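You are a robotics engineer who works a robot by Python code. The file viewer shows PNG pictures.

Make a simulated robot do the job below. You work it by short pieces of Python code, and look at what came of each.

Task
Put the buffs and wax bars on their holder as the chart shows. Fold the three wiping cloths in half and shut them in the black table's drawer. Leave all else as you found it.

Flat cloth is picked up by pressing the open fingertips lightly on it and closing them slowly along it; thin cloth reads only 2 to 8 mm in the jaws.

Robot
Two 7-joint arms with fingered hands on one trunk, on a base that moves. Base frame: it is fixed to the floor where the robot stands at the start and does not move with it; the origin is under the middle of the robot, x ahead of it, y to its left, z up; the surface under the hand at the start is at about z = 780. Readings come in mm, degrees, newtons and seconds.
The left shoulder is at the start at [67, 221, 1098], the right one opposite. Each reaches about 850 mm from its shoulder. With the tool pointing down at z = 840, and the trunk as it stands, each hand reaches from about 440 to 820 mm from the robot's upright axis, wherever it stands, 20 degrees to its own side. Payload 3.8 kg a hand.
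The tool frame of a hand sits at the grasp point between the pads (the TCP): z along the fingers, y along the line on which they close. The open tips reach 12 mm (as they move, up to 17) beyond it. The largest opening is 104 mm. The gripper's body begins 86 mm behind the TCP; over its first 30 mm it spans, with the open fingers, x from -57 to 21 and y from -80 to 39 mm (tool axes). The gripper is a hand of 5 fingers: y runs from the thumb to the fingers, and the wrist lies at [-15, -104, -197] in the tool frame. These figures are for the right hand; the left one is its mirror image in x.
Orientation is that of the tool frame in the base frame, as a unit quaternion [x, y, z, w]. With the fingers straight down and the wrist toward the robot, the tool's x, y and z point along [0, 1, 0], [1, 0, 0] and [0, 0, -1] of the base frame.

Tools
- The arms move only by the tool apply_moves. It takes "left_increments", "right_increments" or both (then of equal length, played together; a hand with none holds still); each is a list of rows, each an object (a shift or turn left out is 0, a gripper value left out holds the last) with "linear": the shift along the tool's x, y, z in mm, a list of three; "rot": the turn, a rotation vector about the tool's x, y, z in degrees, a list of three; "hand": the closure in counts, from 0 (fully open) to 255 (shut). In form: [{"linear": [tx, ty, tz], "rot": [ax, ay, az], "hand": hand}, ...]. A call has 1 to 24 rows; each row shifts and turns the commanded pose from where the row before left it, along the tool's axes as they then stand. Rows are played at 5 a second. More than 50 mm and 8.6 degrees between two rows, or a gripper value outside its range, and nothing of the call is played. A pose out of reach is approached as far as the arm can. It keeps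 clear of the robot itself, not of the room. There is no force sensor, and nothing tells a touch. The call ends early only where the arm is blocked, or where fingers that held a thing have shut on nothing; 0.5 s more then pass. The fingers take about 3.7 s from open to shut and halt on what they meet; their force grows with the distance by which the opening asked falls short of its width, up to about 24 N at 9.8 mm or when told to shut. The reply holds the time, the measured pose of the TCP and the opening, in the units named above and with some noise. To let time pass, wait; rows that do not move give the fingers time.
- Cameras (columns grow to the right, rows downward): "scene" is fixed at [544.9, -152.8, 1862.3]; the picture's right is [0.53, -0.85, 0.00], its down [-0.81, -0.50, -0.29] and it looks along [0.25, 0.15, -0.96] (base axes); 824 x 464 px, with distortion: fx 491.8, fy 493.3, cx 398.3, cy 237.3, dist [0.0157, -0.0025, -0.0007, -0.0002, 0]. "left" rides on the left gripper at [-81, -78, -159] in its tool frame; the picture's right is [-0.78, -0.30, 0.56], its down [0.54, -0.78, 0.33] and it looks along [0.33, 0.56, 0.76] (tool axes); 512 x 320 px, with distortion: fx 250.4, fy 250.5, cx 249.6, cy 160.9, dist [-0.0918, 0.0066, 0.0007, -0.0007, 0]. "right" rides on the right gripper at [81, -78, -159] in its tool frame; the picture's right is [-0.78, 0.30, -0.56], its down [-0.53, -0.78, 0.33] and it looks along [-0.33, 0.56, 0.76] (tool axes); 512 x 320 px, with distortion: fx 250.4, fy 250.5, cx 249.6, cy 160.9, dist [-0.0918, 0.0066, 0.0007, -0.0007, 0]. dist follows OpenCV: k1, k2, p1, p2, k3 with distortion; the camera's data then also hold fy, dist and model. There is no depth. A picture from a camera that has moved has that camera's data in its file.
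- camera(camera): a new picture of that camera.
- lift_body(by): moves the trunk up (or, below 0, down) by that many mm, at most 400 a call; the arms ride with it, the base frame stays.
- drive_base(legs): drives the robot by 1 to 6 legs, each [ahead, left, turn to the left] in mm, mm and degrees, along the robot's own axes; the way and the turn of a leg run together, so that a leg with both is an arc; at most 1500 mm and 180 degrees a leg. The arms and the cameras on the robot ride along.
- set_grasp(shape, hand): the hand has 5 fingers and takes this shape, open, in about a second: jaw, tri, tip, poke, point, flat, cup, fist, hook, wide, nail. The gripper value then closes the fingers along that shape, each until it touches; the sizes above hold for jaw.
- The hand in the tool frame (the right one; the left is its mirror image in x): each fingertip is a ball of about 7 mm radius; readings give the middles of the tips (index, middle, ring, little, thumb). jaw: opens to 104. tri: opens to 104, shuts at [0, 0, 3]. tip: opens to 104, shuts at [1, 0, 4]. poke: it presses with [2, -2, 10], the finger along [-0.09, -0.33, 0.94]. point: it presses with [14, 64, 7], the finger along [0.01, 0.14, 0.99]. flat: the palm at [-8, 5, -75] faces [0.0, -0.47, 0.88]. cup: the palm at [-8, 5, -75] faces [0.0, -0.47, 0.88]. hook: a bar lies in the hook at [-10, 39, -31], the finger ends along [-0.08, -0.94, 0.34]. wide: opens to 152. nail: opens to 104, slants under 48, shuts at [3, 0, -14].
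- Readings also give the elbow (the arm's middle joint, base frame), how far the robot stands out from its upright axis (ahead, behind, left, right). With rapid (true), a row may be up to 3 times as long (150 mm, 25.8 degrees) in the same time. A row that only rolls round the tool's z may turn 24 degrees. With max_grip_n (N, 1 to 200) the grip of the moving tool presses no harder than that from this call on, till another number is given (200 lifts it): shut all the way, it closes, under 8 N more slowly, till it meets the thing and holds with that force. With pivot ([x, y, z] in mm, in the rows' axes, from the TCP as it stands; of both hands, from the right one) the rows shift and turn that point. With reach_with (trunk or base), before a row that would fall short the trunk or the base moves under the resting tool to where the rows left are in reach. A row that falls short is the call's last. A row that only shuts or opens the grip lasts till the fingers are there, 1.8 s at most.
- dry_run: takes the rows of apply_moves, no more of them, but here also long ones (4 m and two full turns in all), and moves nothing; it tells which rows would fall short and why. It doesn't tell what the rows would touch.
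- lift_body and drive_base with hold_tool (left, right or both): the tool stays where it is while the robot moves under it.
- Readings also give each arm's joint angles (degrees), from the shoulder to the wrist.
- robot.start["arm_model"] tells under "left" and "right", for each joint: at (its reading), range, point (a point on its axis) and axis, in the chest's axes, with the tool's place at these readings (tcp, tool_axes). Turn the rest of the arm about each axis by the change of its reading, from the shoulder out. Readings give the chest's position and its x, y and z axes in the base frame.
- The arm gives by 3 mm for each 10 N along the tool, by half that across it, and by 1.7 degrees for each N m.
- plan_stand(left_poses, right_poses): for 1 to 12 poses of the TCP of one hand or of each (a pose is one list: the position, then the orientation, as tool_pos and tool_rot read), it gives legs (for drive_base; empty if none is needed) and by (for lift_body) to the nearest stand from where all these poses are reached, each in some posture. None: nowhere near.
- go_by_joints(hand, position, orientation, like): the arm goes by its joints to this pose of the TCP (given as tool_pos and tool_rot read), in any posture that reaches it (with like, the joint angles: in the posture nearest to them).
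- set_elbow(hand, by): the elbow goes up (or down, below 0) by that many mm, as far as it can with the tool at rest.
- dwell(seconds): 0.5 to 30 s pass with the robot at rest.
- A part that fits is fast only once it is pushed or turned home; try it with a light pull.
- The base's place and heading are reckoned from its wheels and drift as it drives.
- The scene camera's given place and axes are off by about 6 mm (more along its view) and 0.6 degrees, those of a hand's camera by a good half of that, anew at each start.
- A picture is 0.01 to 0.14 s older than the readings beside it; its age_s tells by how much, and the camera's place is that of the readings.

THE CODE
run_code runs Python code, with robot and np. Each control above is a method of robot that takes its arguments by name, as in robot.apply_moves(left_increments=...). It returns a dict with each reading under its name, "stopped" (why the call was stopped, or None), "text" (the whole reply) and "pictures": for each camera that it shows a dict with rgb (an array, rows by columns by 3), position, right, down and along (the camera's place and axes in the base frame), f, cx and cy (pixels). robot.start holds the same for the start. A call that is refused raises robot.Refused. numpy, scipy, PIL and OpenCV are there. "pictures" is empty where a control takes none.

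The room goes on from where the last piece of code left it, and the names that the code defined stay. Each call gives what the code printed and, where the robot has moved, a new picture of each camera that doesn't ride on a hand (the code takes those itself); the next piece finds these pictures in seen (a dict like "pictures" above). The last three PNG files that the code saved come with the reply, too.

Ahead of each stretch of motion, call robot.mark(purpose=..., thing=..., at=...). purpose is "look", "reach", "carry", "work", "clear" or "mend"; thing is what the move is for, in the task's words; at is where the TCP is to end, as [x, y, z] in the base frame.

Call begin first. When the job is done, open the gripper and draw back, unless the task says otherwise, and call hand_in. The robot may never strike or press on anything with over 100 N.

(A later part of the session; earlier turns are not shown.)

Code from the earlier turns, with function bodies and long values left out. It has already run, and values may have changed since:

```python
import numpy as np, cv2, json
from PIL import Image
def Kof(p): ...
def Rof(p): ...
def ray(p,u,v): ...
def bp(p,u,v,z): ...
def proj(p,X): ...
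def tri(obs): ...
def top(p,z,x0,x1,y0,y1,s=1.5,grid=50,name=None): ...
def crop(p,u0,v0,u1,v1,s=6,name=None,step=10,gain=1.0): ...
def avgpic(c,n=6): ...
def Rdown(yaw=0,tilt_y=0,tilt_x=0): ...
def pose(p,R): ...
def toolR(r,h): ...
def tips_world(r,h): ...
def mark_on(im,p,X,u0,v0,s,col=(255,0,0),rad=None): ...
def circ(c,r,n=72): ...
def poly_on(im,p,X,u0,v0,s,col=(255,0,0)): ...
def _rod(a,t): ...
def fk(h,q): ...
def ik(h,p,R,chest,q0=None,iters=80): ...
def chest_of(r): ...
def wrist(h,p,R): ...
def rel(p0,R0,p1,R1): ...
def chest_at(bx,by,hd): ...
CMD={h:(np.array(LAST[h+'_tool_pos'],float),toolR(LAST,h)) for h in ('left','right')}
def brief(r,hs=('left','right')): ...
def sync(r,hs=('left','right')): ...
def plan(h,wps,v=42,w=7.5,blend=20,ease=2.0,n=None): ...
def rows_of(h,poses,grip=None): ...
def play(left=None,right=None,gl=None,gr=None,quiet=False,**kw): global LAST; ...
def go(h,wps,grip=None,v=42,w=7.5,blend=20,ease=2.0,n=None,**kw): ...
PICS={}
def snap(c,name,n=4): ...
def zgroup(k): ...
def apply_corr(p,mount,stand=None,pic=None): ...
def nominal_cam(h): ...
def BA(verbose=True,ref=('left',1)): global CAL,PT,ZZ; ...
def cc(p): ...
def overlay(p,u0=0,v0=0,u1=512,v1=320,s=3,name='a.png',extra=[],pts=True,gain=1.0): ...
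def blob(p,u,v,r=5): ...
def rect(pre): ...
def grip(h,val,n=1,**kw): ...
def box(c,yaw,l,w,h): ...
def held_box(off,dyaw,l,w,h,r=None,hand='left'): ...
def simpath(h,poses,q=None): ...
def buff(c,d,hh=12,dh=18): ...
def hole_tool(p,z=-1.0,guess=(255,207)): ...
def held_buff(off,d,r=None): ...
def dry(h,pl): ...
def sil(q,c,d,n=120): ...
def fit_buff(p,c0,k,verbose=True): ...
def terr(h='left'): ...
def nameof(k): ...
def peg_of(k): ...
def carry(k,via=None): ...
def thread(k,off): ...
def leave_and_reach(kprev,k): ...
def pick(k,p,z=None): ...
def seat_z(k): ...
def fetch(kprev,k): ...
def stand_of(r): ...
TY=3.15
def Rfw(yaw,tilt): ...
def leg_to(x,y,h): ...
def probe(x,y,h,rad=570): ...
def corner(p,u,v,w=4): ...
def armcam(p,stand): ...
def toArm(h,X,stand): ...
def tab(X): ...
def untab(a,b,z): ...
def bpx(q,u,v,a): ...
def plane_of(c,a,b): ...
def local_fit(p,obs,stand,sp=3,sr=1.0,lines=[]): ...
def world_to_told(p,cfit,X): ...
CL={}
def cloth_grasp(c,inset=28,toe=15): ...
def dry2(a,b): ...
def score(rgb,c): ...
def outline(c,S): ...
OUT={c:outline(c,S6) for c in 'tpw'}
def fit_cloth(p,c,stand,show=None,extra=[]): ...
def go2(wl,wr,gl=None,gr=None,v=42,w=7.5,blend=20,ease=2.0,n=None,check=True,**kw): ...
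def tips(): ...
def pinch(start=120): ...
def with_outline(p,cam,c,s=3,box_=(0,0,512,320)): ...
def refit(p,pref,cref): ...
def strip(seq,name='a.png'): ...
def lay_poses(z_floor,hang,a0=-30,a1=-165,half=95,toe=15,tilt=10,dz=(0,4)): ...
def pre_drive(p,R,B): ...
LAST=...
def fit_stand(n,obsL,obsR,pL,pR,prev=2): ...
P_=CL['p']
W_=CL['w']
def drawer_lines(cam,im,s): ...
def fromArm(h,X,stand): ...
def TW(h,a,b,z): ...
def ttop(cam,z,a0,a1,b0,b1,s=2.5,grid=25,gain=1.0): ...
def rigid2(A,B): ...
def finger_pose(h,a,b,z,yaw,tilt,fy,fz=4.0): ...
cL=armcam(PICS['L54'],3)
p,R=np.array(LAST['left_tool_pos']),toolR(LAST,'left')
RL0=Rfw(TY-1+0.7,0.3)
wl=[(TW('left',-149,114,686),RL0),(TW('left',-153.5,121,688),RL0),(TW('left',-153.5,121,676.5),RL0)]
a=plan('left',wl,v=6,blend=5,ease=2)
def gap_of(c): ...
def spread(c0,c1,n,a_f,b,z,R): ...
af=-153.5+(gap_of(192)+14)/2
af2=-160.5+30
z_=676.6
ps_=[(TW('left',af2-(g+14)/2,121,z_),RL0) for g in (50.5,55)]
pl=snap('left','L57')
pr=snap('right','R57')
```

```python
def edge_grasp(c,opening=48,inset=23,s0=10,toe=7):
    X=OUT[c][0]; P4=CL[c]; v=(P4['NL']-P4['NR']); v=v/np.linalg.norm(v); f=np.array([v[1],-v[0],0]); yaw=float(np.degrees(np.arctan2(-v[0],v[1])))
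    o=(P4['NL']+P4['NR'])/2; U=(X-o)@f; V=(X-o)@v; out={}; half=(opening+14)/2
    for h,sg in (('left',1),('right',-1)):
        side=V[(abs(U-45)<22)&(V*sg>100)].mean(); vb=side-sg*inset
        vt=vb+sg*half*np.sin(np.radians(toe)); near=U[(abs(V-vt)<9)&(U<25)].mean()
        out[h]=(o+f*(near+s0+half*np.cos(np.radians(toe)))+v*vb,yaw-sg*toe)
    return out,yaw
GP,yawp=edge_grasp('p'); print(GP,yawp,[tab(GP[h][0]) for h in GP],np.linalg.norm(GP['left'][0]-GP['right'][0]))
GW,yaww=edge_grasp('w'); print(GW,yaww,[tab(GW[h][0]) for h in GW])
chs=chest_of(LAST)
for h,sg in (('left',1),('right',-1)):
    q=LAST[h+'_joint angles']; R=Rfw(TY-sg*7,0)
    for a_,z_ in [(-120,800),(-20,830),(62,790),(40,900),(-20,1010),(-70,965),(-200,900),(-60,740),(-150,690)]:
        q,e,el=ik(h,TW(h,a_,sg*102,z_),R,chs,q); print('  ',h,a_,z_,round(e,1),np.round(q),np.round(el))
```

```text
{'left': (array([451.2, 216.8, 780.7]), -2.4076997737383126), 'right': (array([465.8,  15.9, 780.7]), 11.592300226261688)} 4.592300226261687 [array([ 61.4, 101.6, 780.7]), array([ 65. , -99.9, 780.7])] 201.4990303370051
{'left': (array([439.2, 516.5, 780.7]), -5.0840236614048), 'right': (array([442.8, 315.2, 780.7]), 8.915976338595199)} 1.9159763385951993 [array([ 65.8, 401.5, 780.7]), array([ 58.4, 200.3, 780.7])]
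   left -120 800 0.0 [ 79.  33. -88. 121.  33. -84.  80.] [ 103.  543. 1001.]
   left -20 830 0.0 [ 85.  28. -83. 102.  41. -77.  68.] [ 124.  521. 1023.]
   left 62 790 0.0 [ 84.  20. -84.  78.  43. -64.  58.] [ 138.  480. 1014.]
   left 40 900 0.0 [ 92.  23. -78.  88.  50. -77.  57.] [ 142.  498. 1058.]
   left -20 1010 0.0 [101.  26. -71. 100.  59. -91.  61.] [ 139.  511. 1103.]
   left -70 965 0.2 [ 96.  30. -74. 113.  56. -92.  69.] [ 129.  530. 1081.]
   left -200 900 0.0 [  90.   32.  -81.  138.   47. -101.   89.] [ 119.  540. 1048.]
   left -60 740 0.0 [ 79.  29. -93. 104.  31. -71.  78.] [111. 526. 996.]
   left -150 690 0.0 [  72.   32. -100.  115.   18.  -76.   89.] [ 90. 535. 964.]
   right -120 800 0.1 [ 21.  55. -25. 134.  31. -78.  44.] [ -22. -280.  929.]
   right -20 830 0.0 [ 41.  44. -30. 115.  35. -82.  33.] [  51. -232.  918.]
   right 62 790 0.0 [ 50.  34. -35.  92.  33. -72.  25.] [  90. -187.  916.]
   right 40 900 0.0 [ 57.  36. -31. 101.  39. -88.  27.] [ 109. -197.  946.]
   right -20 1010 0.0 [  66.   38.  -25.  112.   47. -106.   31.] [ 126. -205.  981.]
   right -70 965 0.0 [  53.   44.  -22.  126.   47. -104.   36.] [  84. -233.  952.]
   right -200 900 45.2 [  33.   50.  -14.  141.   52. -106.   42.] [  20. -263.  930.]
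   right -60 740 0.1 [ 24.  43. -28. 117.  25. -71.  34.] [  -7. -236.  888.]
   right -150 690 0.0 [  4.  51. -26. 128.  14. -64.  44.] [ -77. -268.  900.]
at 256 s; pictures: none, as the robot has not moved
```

```python
PP=[(62,790),(40,900),(-20,1010),(-70,965),(-200,895),(-60,740),(-178,680)]
lp=[list(TW('left',a_,102,z_))+list(Rfw(TY-7,0).as_quat()) for a_,z_ in PP]; rp=[list(TW('right',a_,-102,z_))+list(Rfw(TY+7,0).as_quat()) for a_,z_ in PP]
print(robot.plan_stand(left_poses=lp,right_poses=rp)['text'])
c0=chest_of(LAST); print(c0)
for name,dc in [('lift200',[0,0,200]),('lift240',[0,0,240]),('back75',[-75,0,0]),('back80,right40',[-80,-40,0])]:
    print(name); chs=(c0[0]+dc,c0[1])
    for h,sg in (('left',1),('right',-1)):
        q=LAST[h+'_joint angles']; R=Rfw(TY-sg*7,0)
        for a_,z_ in PP:
            q,e,el=ik(h,TW(h,a_,sg*102,z_),R,chs,q); print('  ',h,a_,z_,round(e,1),np.round(q),np.round(el))
```

```text
legs: [[-75.0, -75.0, 0.0]]
by: -100.0
(array([-150.3,  166.6, 1105.4]), array([[ 1. , -0.1,  0.2],
       [ 0.1,  1. ,  0. ],
       [-0.2,  0. ,  1. ]]))
lift200
   left 62 790 0.1 [ 70.   5. -96.  46.  35. -38.  63.] [ 121.  406. 1144.]
   left 40 900 0.0 [ 79.  19. -93.  76.  37. -56.  67.] [ 131.  476. 1189.]
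   left -20 1010 0.0 [ 87.  28. -89. 101.  42. -73.  71.] [ 126.  522. 1232.]
   left -70 965 0.1 [ 82.  31. -93. 109.  34. -74.  79.] [ 114.  532. 1210.]
   left -200 895 0.1 [  72.   32. -104.  123.   15.  -82.   95.] [  87.  537. 1162.]
   left -60 740 0.2 [  65.   16. -105.   72.   15.  -48.   89.] [  96.  461. 1122.]
   left -178 680 0.0 [  54.   18. -110.   79.   -2.  -56.  103.] [  53.  469. 1080.]
   right 62 790 0.0 [ 42.  24. -39.  65.  24. -44.  21.] [  70. -141. 1072.]
   right 40 900 0.2 [ 40.  33. -35.  90.  27. -62.  26.] [  57. -186. 1086.]
   right -20 1010 0.2 [ 38.  42. -29. 114.  33. -80.  32.] [  43. -228. 1108.]
   right -70 965 0.1 [ 26.  47. -29. 122.  28. -74.  37.] [  -3. -250. 1103.]
   right -200 895 0.0 [ -4.  59. -26. 137.   9. -62.  54.] [ -95. -295. 1135.]
   right -60 740 0.2 [ 21.  34. -40.  86.  11. -42.  37.] [ -18. -192. 1052.]
   right -178 680 0.1 [  2.  34. -37.  92.  -8. -34.  50.] [-101. -203. 1047.]
lift240
   left 62 790 0.1 [ 66.  -4. -97.  28.  38. -30.  58.] [ 110.  359. 1169.]
   left 40 900 0.0 [ 77.  16. -96.  70.  35. -51.  68.] [ 128.  462. 1214.]
   left -20 1010 0.0 [ 85.  27. -92.  98.  38. -69.  73.] [ 124.  517. 1258.]
   left -70 965 0.1 [ 80.  29. -96. 105.  30. -70.  81.] [ 111.  526. 1235.]
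   left -200 895 0.0 [  69.   31. -106.  118.   11.  -78.   97.] [  81.  531. 1187.]
   left -60 740 0.0 [  62.   11. -107.   61.   12.  -43.   92.] [  88.  436. 1145.]
   left -178 680 0.0 [  50.   13. -110.   68.   -6.  -50.  106.] [  43.  444. 1105.]
   right 62 790 0.2 [ 43.  20. -41.  54.  24. -37.  20.] [  76. -121. 1110.]
   right 40 900 0.0 [ 38.  31. -37.  84.  25. -56.  26.] [  53. -177. 1118.]
   right -20 1010 0.0 [ 35.  42. -31. 111.  30. -74.  32.] [  31. -226. 1139.]
   right -70 965 0.1 [ 23.  46. -31. 118.  24. -68.  38.] [ -13. -246. 1135.]
   right -200 895 0.0 [ -5.  55. -30. 130.   4. -57.  53.] [-103. -284. 1160.]
   right -60 740 0.0 [ 23.  30. -42.  76.   9. -35.  38.] [ -12. -174. 1085.]
   right -178 680 0.1 [  4.  29. -37.  81. -11. -28.  50.] [ -97. -178. 1073.]
back75
   left 62 790 0.1 [ 87.   6. -84.  49.  51. -55.  44.] [  81.  413. 1028.]
   left 40 900 0.0 [ 95.  13. -80.  64.  55. -68.  46.] [  84.  447. 1073.]
   left -20 1010 0.0 [104.  19. -75.  80.  60. -83.  51.] [  77.  477. 1118.]
   left -70 965 0.0 [100.  25. -77.  96.  57. -84.  61.] [  66.  507. 1095.]
   left -200 895 0.0 [ 93.  32. -83. 124.  48. -91.  81.] [  46.  540. 1061.]
   left -60 740 0.1 [ 82.  23. -92.  87.  38. -63.  70.] [  55.  494. 1004.]
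   left -178 680 0.1 [ 74.  28. -99. 105.  22. -70.  86.] [ 26. 521. 968.]
   right 62 790 0.0 [ 61.  24. -36.  68.  33. -66.  15.] [  62. -139.  941.]
   right 40 900 0.0 [ 67.  28. -33.  80.  37. -82.  18.] [  72. -156.  968.]
   right -20 1010 0.0 [ 73.  31. -29.  94.  42. -99.  23.] [  77. -173.  998.]
   right -70 965 0.0 [ 60.  37. -26. 109.  43. -99.  28.] [  40. -203.  961.]
   right -200 895 0.0 [ 31.  52. -15. 139.  43. -95.  40.] [ -65. -268.  930.]
   right -60 740 0.2 [ 37.  37. -32. 100.  28. -69.  28.] [ -30. -205.  890.]
   right -178 680 0.1 [ 14.  47. -30. 118.  18. -62.  40.] [-121. -252.  890.]
back80,right40
   left 62 790 0.1 [ 87.  11. -84.  51.  54. -53.  41.] [  73.  400. 1030.]
   left 40 900 0.0 [ 96.  18. -81.  66.  58. -66.  43.] [  73.  433. 1075.]
   left -20 1010 0.0 [105.  24. -76.  82.  63. -81.  48.] [  61.  465. 1120.]
   left -70 965 0.0 [100.  31. -78.  98.  59. -81.  58.] [  47.  496. 1099.]
   left -200 895 0.0 [ 94.  41. -84. 127.  50. -87.  78.] [  18.  535. 1068.]
   left -60 740 0.2 [ 83.  28. -92.  89.  39. -60.  67.] [  39.  482. 1009.]
   left -178 680 0.1 [ 74.  35. -98. 108.  22. -66.  83.] [  5. 511. 976.]
   right 62 790 0.0 [ 64.  19. -38.  65.  30. -66.  18.] [  67. -153.  943.]
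   right 40 900 0.0 [ 69.  23. -35.  77.  33. -82.  20.] [  77. -169.  970.]
   right -20 1010 0.0 [  75.   26.  -31.   91.   38. -100.   25.] [  85. -185.  998.]
   right -70 965 0.0 [  63.   31.  -29.  107.   38. -101.   30.] [  53. -213.  958.]
   right -200 895 0.0 [  38.   43.  -25.  137.   36. -100.   42.] [ -38. -272.  912.]
   right -60 740 0.0 [ 41.  32. -36.  98.  25. -71.  31.] [ -18. -221.  886.]
   right -178 680 0.1 [ 20.  42. -36. 117.  14. -66.  42.] [-106. -269.  875.]
at 256 s; pictures: scene
```

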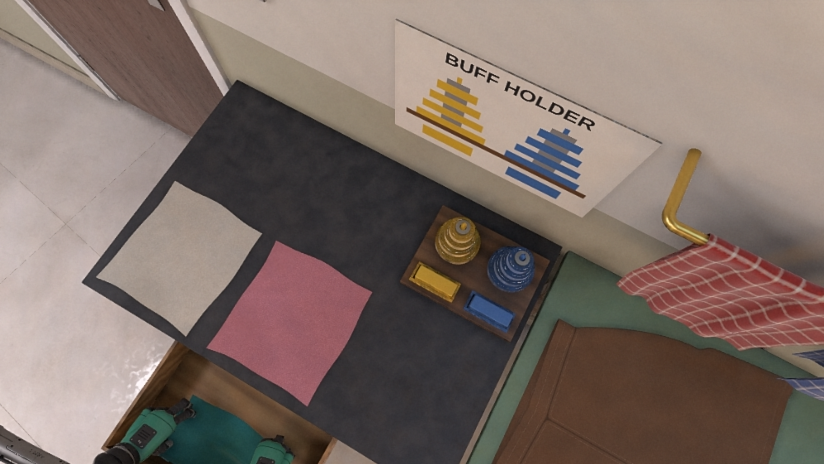

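```python
robot.mark(purpose='clear',thing='teal wiping cloth',at=list(CMD['left'][0]+[0,0,205]))
r=go2([(CMD['left'][0]+[0,0,18],CMD['left'][1])],[(CMD['right'][0]+[0,0,18],CMD['right'][1])],v=10,ease=1.5,quiet=True)
r=robot.lift_body(by=190); LAST=r; print(r['stopped'],r['chest position'],r['chest axes'],r['trunk travel left (down, up)']); brief(r); sync(r)
pl=snap('left','L58'); pr=snap('right','R58'); ps=snap('scene','S58')
crop(pl,0,0,512,320,3,'a.png',step=20,gain=1.3); crop(pr,0,0,512,320,3,'b.png',step=20,gain=1.3)
Image.fromarray(np.vstack([ttop(armcam(pl,3),670,-250,-50,-170,190,3,gain=1.3),ttop(armcam(pr,3),670,-250,-50,-170,190,3,gain=1.3)])).save('t.png')
```

```text
STOPPED clock: 257.4
left_tool_pos: [229.5, 215.7, 692.9]
left_tool_rot: [0.69, 0.724, 0.002, 0.002]
left_finger_gap: 53.3
left_shape: tri
left_fingertips: [[-8.0, 33.7, 4.3], [8.6, 33.5, 3.5], [25.4, -8.5, -57.0], [35.9, -7.5, -62.8], [0.3, -35.0, 2.7]]
left_joint angles: [68.7, 34.1, -98.0, 119.5, 15.4, -82.7, 94.0]
left_elbow: [77.0, 545.0, 955.0]
right_tool_pos: [286.0, 2.8, 697.7]
right_tool_rot: [0.585, 0.808, -0.057, -0.041]
right_finger_gap: 14.0
right_shape: tri
right_fingertips: [[9.2, 13.1, 4.0], [-8.8, 14.4, 4.0], [-24.4, -7.3, -54.8], [-35.9, -8.0, -62.2], [-0.8, -15.4, 3.0]]
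right_joint angles: [21.3, 50.6, -33.2, 119.1, 32.4, -68.5, 31.3]
right_elbow: [-20.8, -261.1, 906.8]
left joints allow a turn about the tool's z of: [70.0, -90.0]
right joints allow a turn about the tool's z of: [70.0, -200.0]
trunk travel left (down, up): [-181.0, 276.0]
robot x, y, heading: [-178.8, 162.7, 4.3]
stands out: [510.0, 380.0, 420.0, 520.0]
chest position: [-150.0, 166.7, 1105.2]
chest axes: [[0.9774, 0.0727, -0.1983], [-0.0742, 0.9972, 0.0], [0.1977, 0.0147, 0.9802]]
stopped in row 4 (left hand): the held thing left the tool; the commanded pose is now the measured one
t=257.4 stopped=stopped in row 4 (left hand): the held thing left the tool; the commanded pose is now the measured one
 left pos [229.5 215.7 692.9] err [-0.   0.8 -1.5] rot err [-0.  -0.  -0.1] gap 53.3 elbow [77.0, 545.0, 955.0] q [68.7, 34.1, -98.0, 119.5, 15.4, -82.7, 94.0]
 right pos [286.    2.8 697.7] err [-0.6 -0.3 -1.6] rot err [-0.  0.  0.] gap 14.0 elbow [-20.8, -261.1, 906.8] q [21.3, 50.6, -33.2, 119.1, 32.4, -68.5, 31.3]
None [-201.1, 162.9, 1300.8] [[0.997, 0.0742, -0.021], [-0.0742, 0.9972, 0.0001], [0.021, 0.0015, 0.9998]] [-371.0, 86.0]
t=260.3 stopped=None
 left pos [230.2 215.2 882.1] err [  0.7  -0.5 189.2] rot err [-0.2  0.1 -0. ] gap 54.7 elbow [-55.2, 502.0, 1059.9] q [26.9, 26.3, -61.8, 109.6, 2.2, -80.0, 63.4]
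 right pos [286.5   3.  886.7] err [  0.5   0.2 189. ] rot err [-0.2  0.   0.2] gap 14.0 elbow [-46.8, -227.9, 1084.0] q [16.5, 41.0, -32.0, 107.0, 31.8, -69.3, 22.6]
at 260 s; pictures: scene, a.png, b.png, t.png
```

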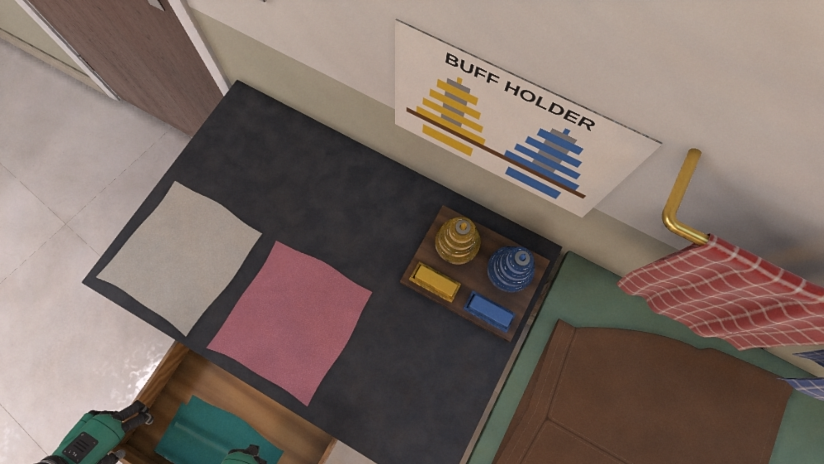

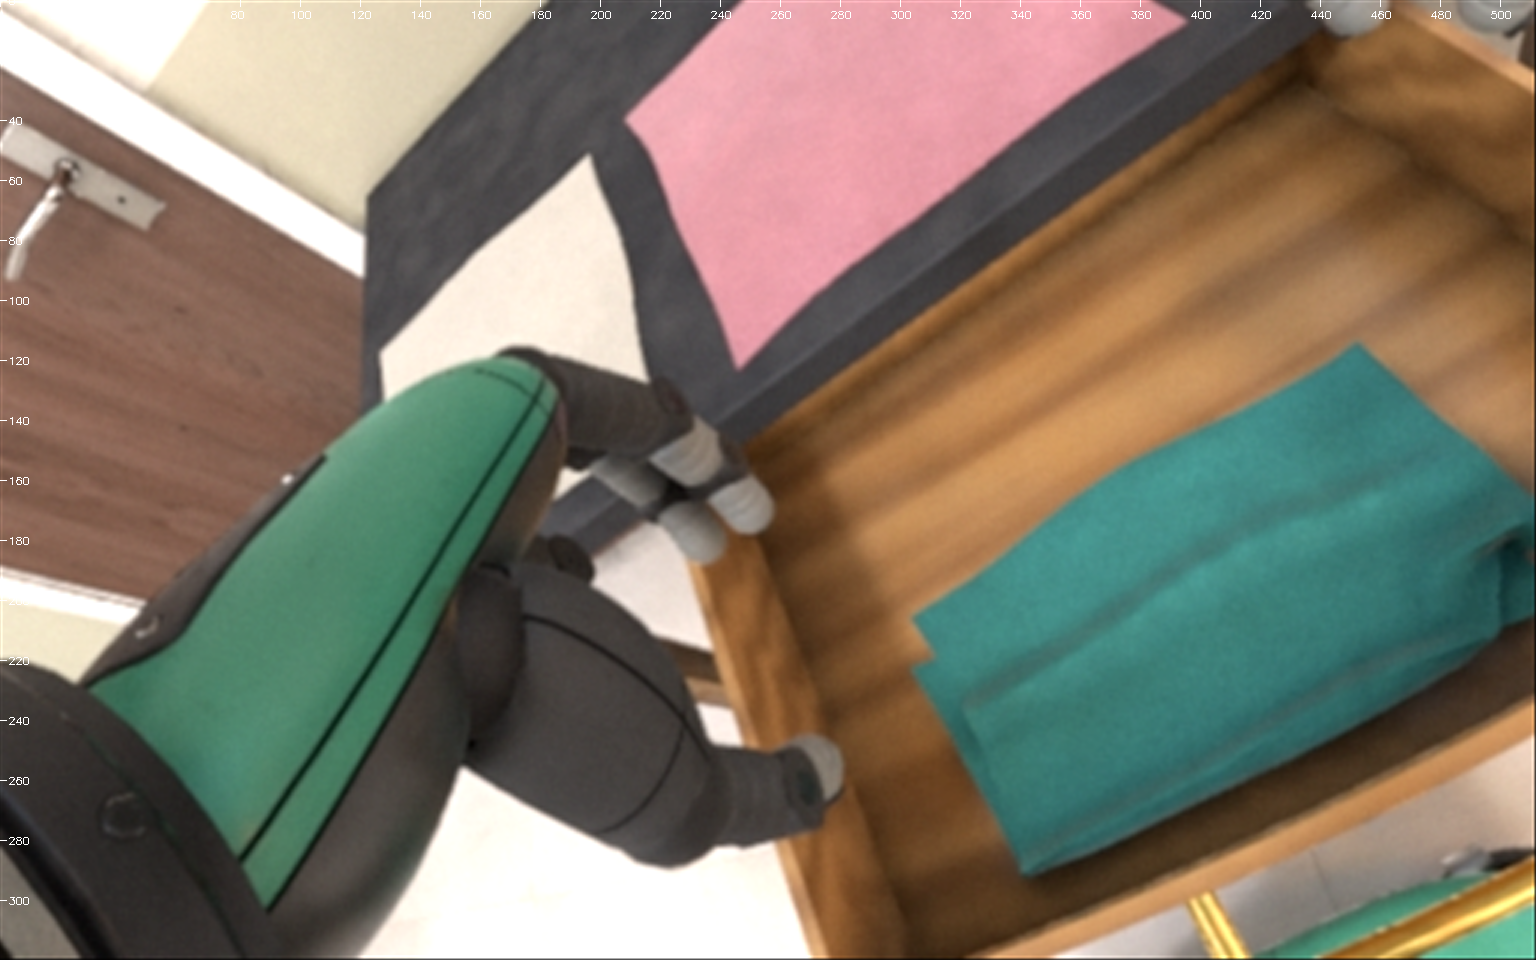

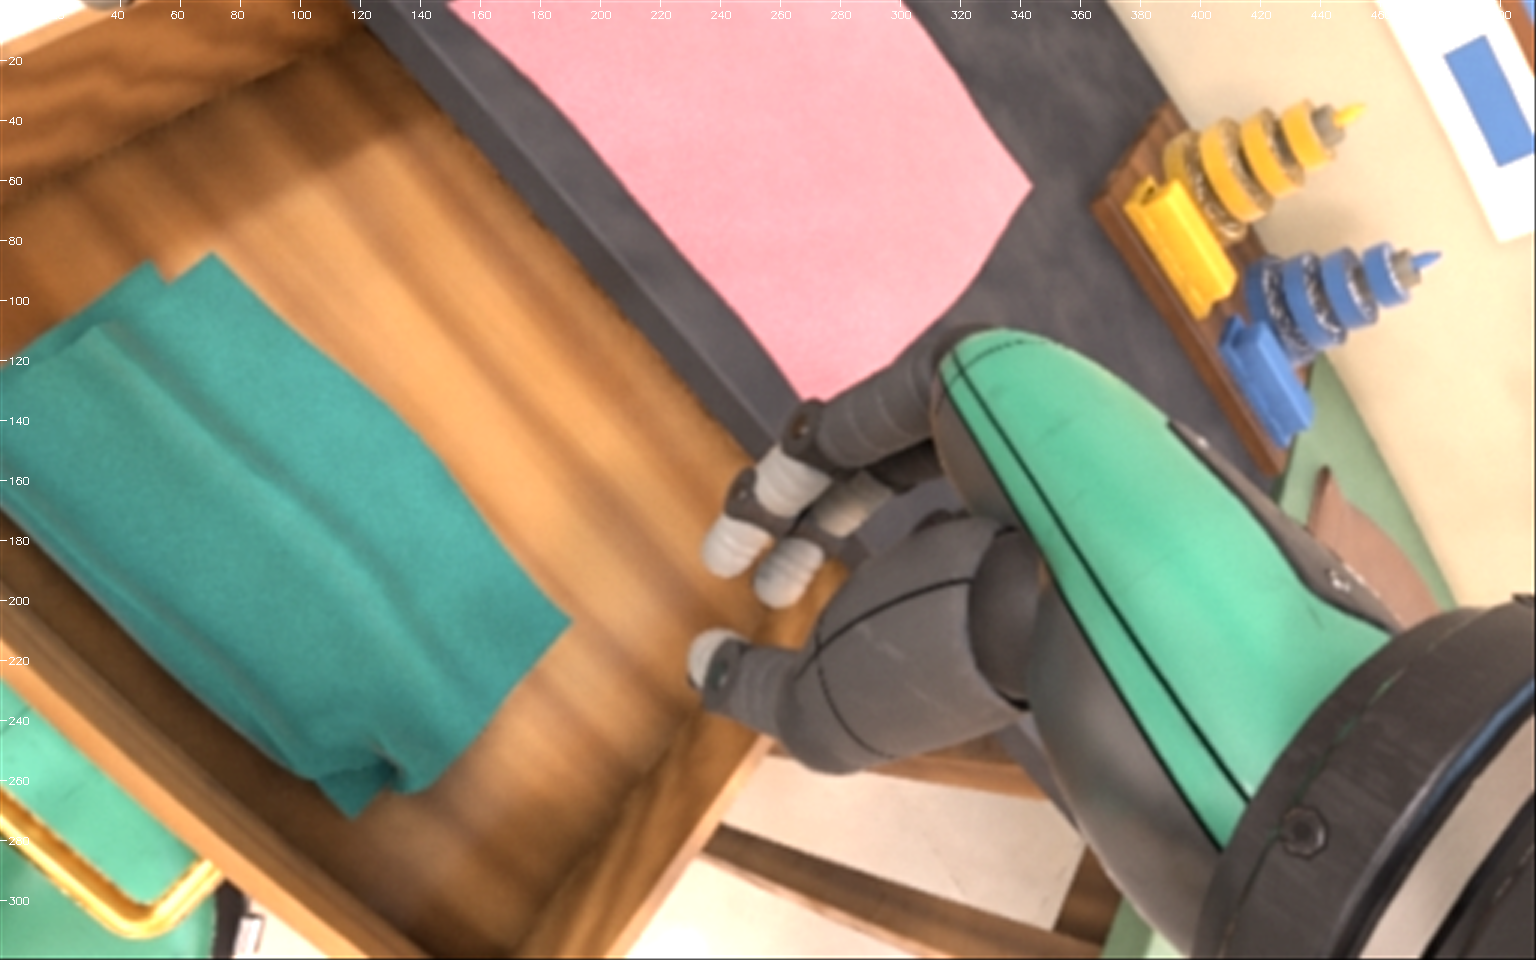

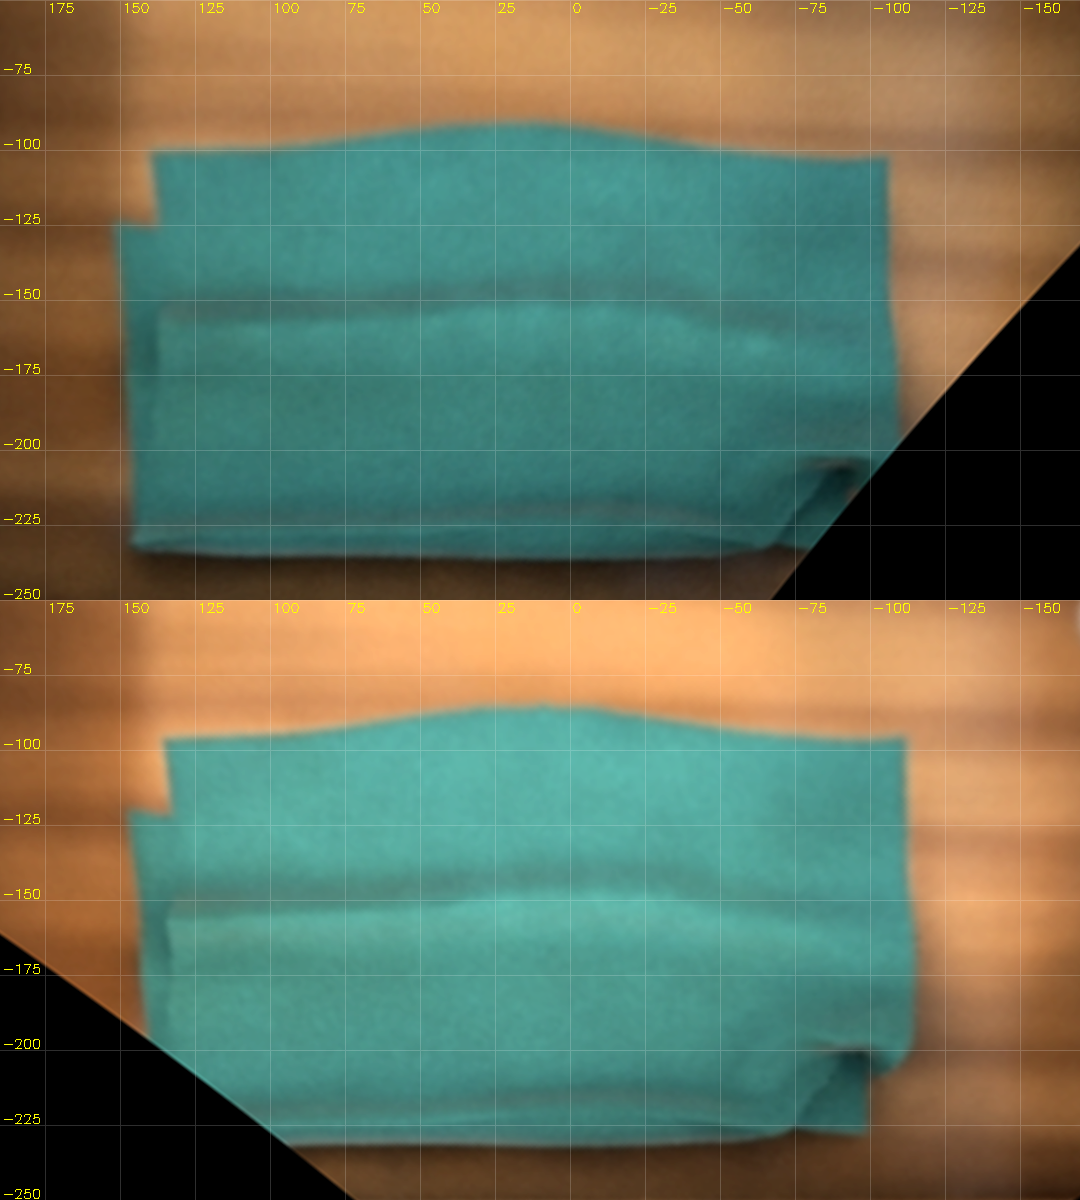

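```python
c0=chest_of(LAST)
fit_stand(4,[(P_['FL'],(208,39.7)),(W_['FR'],(196.5,51)),(P_['NL'],(246,123.5)),(P_['NR'],(395.5,6.7)),(W_['FL'],(126.3,117))],[(P_['FR'],(344.3,61.7)),(P_['NL'],(148.5,1.5))],PICS['L58'],PICS['R58'],prev=3)
CUR=4
for h,sg in (('left',1),('right',-1)):
    q=LAST[h+'_joint angles']; R=Rfw(TY-sg*7,0)
    for a_,z_ in PP:
        q,e,el=ik(h,TW(h,a_,sg*102,z_),R,c0,q); print('  ',h,a_,z_,round(e,1),np.round(q),np.round(el))
wl=[(toArm('left',GP['left'][0]+[0,0,9],4),Rfw(GP['left'][1],0))]; wr=[(toArm('right',GP['right'][0]+[0,0,12],4),Rfw(GP['right'][1],0))]
print(dry2(plan('left',wl,n=10),plan('right',wr,n=10)))
```

```text
left [-1.2  1.5  1.7  0.  -0.1  0.3] [-0.1 -0.3 -0.4 -0.1 -0.2 -0.1  0.2  0.   0.3  0.4]
right [-3.   0.4 -1.7 -0.   0.1  0.1] [-0.1  0.   0.1  0. ]
   left 62 790 11.1 [ 58.  -8. -86.  17.  44. -29.  40.] [  63.  302. 1156.]
   left 40 900 0.1 [ 67.  13. -87.  60.  40. -51.  55.] [  85.  441. 1182.]
   left -20 1010 0.0 [ 74.  25. -83.  90.  42. -69.  62.] [  79.  503. 1220.]
   left -70 965 0.1 [ 69.  29. -87.  99.  35. -70.  70.] [  63.  519. 1198.]
   left -200 895 0.1 [ 58.  34. -96. 117.  16. -77.  86.] [  26.  542. 1157.]
   left -60 740 0.0 [ 53.  12. -98.  60.  19. -42.  78.] [  44.  437. 1116.]
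   left -178 680 0.1 [  42.   18. -101.   72.   -1.  -49.   95.] [  -2.  461. 1078.]
   right 62 790 0.0 [ 42.  14. -37.  42.  27. -38.  10.] [  64.  -94. 1098.]
   right 40 900 0.0 [ 37.  25. -34.  74.  27. -59.  19.] [  41. -150. 1094.]
   right -20 1010 0.0 [ 34.  34. -29. 101.  31. -79.  25.] [  22. -195. 1104.]
   right -70 965 0.1 [ 22.  39. -28. 110.  27. -75.  30.] [ -24. -218. 1088.]
   right -200 895 0.0 [ -6.  49. -26. 128.  14. -65.  43.] [-129. -267. 1098.]
   right -60 740 0.0 [ 18.  27. -38.  74.  15. -40.  28.] [ -35. -161. 1050.]
   right -178 680 0.1 [ -1.  29. -35.  84.  -1. -34.  40.] [-121. -181. 1036.]
DRY2 left hand would fall short: row 10 (row 10: the arm is stretched; short by 8.0 mm and 0.0 degrees; the last pose is in reach with the trunk moved by -100.0 mm; with reach_with the robot looks for a place from which the rows are in reach)
left fingertips at the last pose, as now bent (base frame): [[487.0, 207.0, 785.0], [488.0, 224.0, 785.0], [445.0, 241.0, 845.0], [446.0, 252.0, 851.0], [417.0, 218.0, 786.0]]
right fingertips at the last pose, as now bent (base frame): [[480.0, 26.0, 791.0], [484.0, 9.0, 791.0], [467.0, -11.0, 850.0], [468.0, -22.0, 857.0], [454.0, 12.0, 792.0]]
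False
at 260 s; pictures: scene
```

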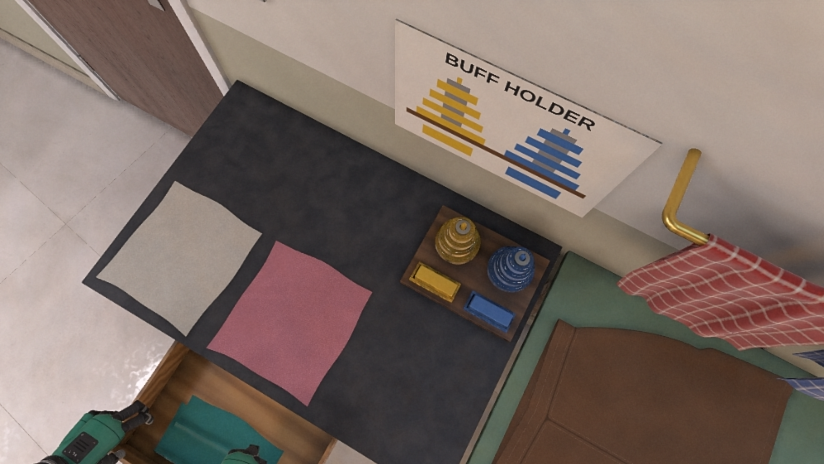

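```python
robot.mark(purpose='reach',thing='pink wiping cloth',at=list(GP['left'][0]+[0,0,8]))
r=robot.drive_base(legs=[[40,-15,0]]); LAST=r; sync(r); print(r['stopped'],r['robot x, y, heading'])
RLp=Rfw(GP['left'][1],0); RRp=Rfw(GP['right'][1],0)
hl=toArm('left',GP['left'][0]+[0,0,32],4); hr=toArm('right',GP['right'][0]+[0,0,34],4)
if not r['stopped']:
    r=go2([(hl+[-25,0,22],RLp),(hl,RLp)],[(hr+[-25,0,22],RRp),(hr,RRp)],gl=138,gr=138,v=30,ease=2.5); tips()
pl=snap('left','L59'); pr=snap('right','R59')
cl=fit_cloth(pl,'p',4,'a.png'); cr=fit_cloth(pr,'p',4,'b.png')
for h,p,c in (('left',pl,cl),('right',pr,cr)): print(h,world_to_told(p,c,GP[h][0]),GP[h][0])
```

```text
None [-138.7, 149.3, 4.3]
t=265.0 stopped=None
 left pos [453.7 215.  810.5] err [ 0.8 -0.6 -0.5] rot err [-0.2  0.  -0. ] gap 48.4 elbow [78.1, 394.9, 1100.1] q [45.4, 6.0, -59.3, 51.5, 15.7, -47.8, 43.7]
 right pos [469.6  15.5 815.5] err [ 0.7 -0.1 -0.7] rot err [-0.1 -0.1  0. ] gap 46.8 elbow [70.0, -141.0, 1075.1] q [33.1, 20.7, -36.3, 64.8, 22.9, -47.7, 18.1]
 L [[-7.7, 31.2, 4.2], [9.3, 31.0, 4.0]] [-0.1, -31.6, 3.6]  R [[9.2, 31.0, 4.1], [-8.7, 31.0, 3.9]] [0.0, -31.3, 1.9]
 fit left [ 0.5 -0.9 -0.5 -0.  -0.1 -0.2] n 107 med 0.11
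 fit right [ 1.9  1.1  0.5 -0.1  0.2  0.2] n 102 med 0.1
left [452.  216.8 779.5] [451.2 216.8 780.7]
right [467.6  14.4 782. ] [465.8  15.9 780.7]
at 265 s; pictures: scene, a.png, b.png
```

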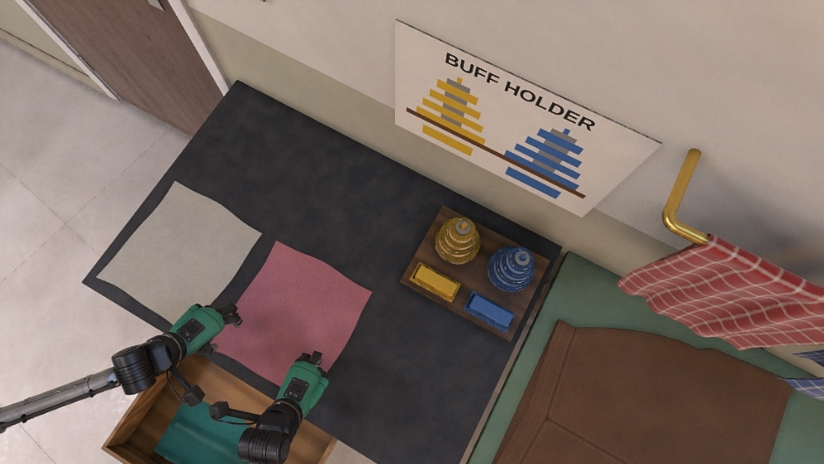

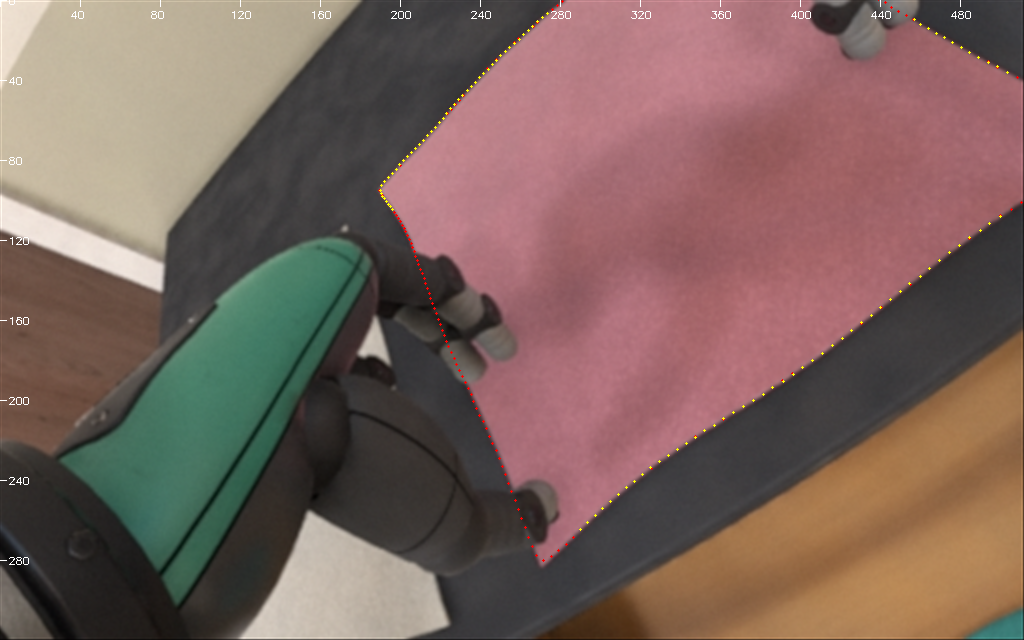

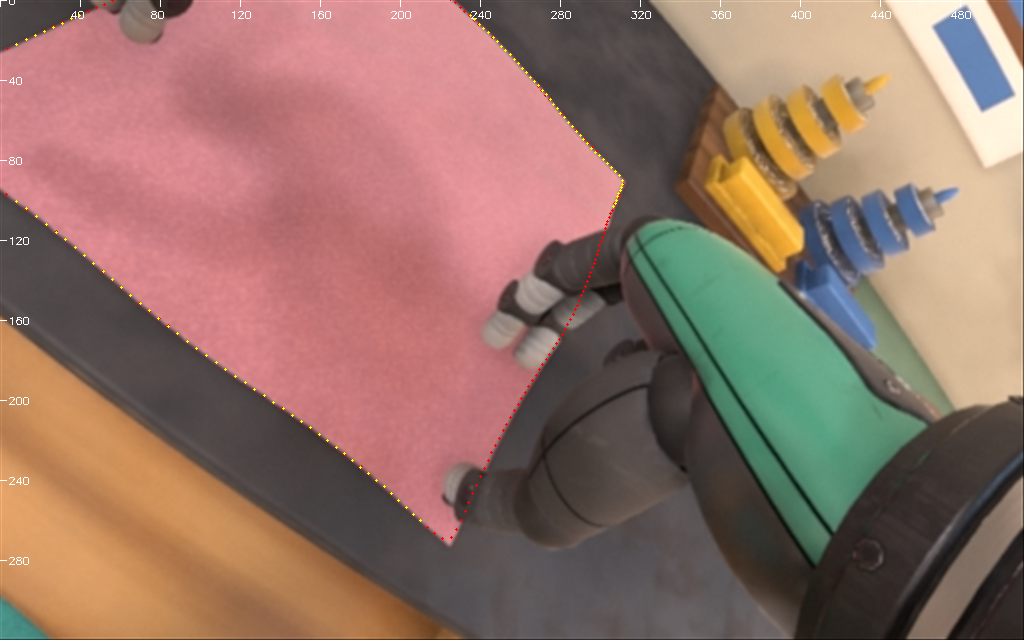

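```python
gl_=world_to_told(pl,cl,GP['left'][0]); gr_=world_to_told(pr,cr,GP['right'][0]); RLp=Rfw(GP['left'][1],0); RRp=Rfw(GP['right'][1],0.2)
def touch2(gl_,gr_,RL_,RR_,oL=7.5,oR=9.5,give=0.9):
    go2([(gl_+[0,0,oL+3],RL_)],[(gr_+[0,0,oR+3],RR_)],v=8,ease=2,quiet=True)
    b=(terr('left')[2],terr('right')[2]); print('base',np.round(b,2))
    zl,zr=oL-give,oR-give
    play(left=[(gl_+[0,0,(zl+oL+3)/2],RL_),(gl_+[0,0,zl],RL_)],right=[(gr_+[0,0,(zr+oR+3)/2],RR_),(gr_+[0,0,zr],RR_)]); tips()
    print('give',round(terr('left')[2]-b[0],2),round(terr('right')[2]-b[1],2)); return b
b0=touch2(gl_,gr_,RLp,RRp)
pl=snap('left','L60'); pr=snap('right','R60')
crop(pl,150,100,400,320,5,'a.png',step=20,gain=1.3); crop(pr,100,100,350,320,5,'b.png',step=20,gain=1.3)
```

```text
base [-0.6 -0.2]
t=267.2 stopped=None
 left pos [452.4 215.6 786.9] err [ 0.4 -1.2  0.8] rot err [-0.2  0.  -0. ] gap 48.4 elbow [78.2, 381.8, 1100.0] q [45.2, 3.3, -59.5, 44.9, 14.8, -43.1, 43.6]
 right pos [468.6  13.3 792.4] err [ 1.  -1.1  1.8] rot err [-0.1  0.1 -0.1] gap 47.0 elbow [71.0, -133.0, 1073.0] q [33.1, 19.1, -36.6, 59.7, 22.8, -43.6, 17.0]
 L [[-7.7, 31.2, 4.2], [9.3, 31.0, 4.0]] [-0.1, -31.6, 3.6]  R [[9.2, 31.0, 4.1], [-8.7, 31.0, 3.9]] [0.0, -31.3, 1.9]
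give 1.4 2.0
at 267 s; pictures: scene, a.png, b.png
```

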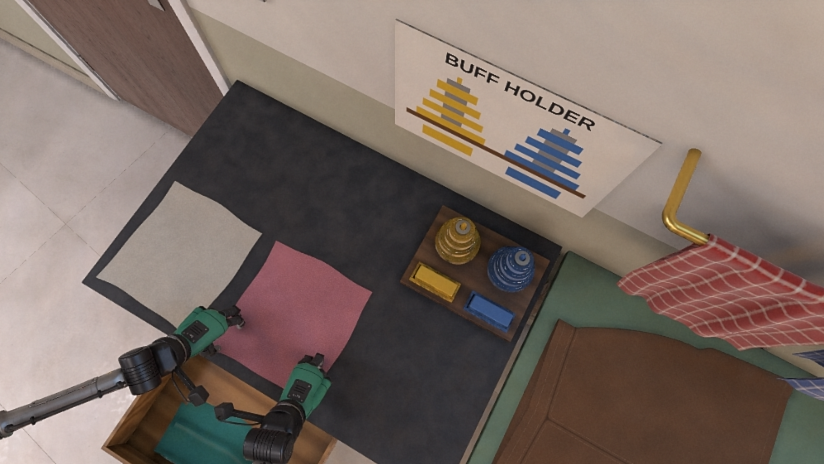

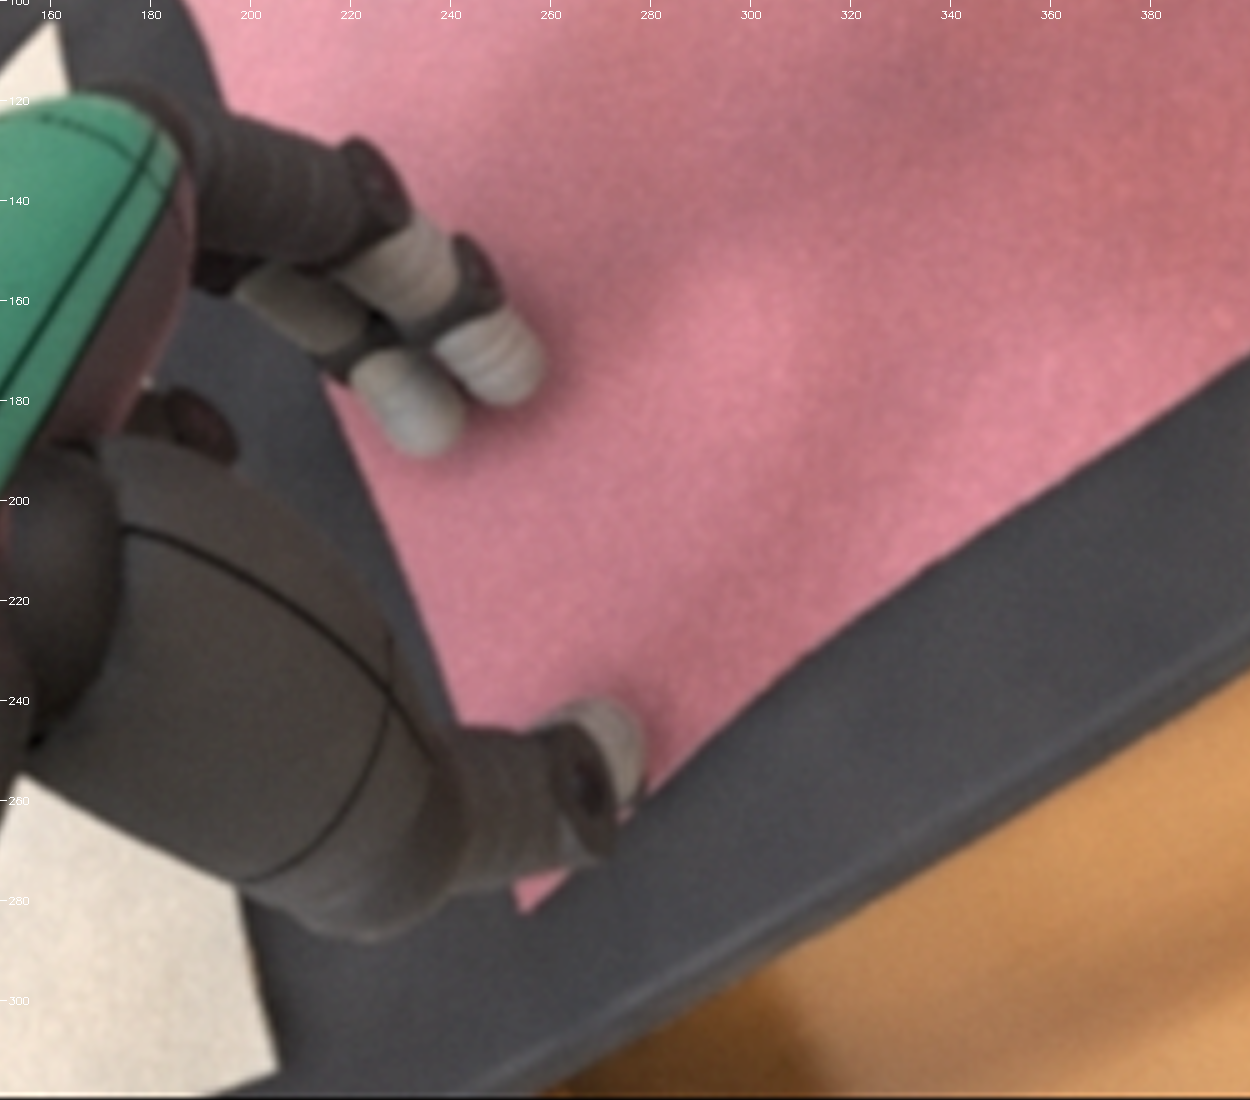

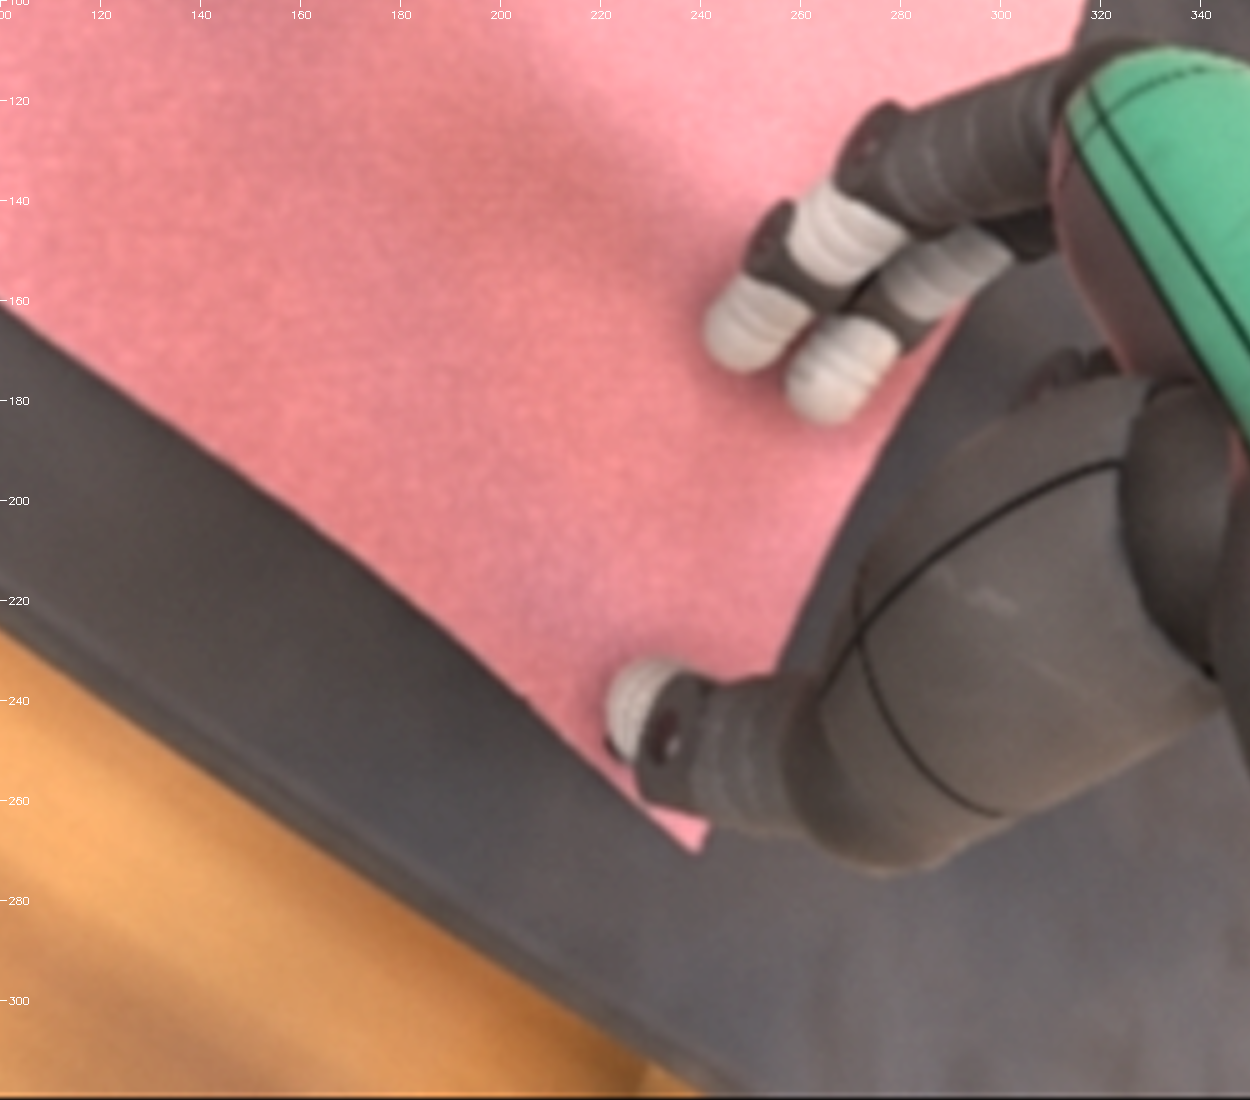

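```python
robot.mark(purpose='work',thing='pink wiping cloth (pinch two corners)',at=list(CMD['left'][0]))
r=play(left=[(CMD['left'][0]+[0,0,0.65],RLp)],right=[(CMD['right'][0]+[0,0,1.25],RRp)],gl=255,gr=255); tips()
if not r['stopped'] and max(r['left_finger_gap'],r['right_finger_gap'])>9:
    r=play(left=[CMD['left']],right=[CMD['right']],gl=255,gr=255); tips()
pl=snap('left','L61'); pr=snap('right','R61')
crop(pl,0,0,512,320,3,'a.png',step=20,gain=1.2); crop(pr,0,0,512,320,3,'b.png',step=20,gain=1.2)
```

```text
t=267.9 stopped=None
 left pos [451.5 215.1 787.4] err [-0.5 -1.7  0.7] rot err [-0.1  0.2 -0. ] gap 40.5 elbow [78.1, 382.2, 1099.0] q [45.2, 3.3, -59.5, 45.0, 14.9, -43.3, 43.5]
 right pos [467.8  13.8 792.7] err [ 0.2 -0.6  0.8] rot err [-0.1  0.1  0. ] gap 37.1 elbow [71.0, -133.0, 1073.0] q [33.1, 19.1, -36.6, 59.9, 22.8, -43.8, 17.0]
 L [[-8.3, 24.3, 4.4], [8.9, 25.5, 4.0]] [0.4, -30.3, 3.3]  R [[8.5, 24.4, 4.2], [-8.5, 23.9, 4.6]] [-0.7, -28.6, 2.9]
t=268.6 stopped=None
 left pos [451.6 215.4 787.7] err [-0.4 -1.4  1. ] rot err [-0.1  0.2 -0. ] gap 24.8 elbow [78.1, 382.0, 1100.0] q [45.2, 3.4, -59.5, 45.1, 15.0, -43.4, 43.4]
 right pos [468.3  13.7 793. ] err [ 0.7 -0.7  1.1] rot err [-0.1  0.1  0. ] gap 22.4 elbow [71.0, -133.0, 1073.0] q [33.1, 19.1, -36.6, 59.8, 22.7, -43.7, 17.0]
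 L [[-7.8, 16.6, 4.3], [9.2, 15.8, 4.3]] [0.5, -26.5, 4.4]  R [[9.4, 14.3, 3.8], [-9.2, 12.8, 3.9]] [0.1, -25.0, 2.7]
at 269 s; pictures: scene, a.png, b.png
```

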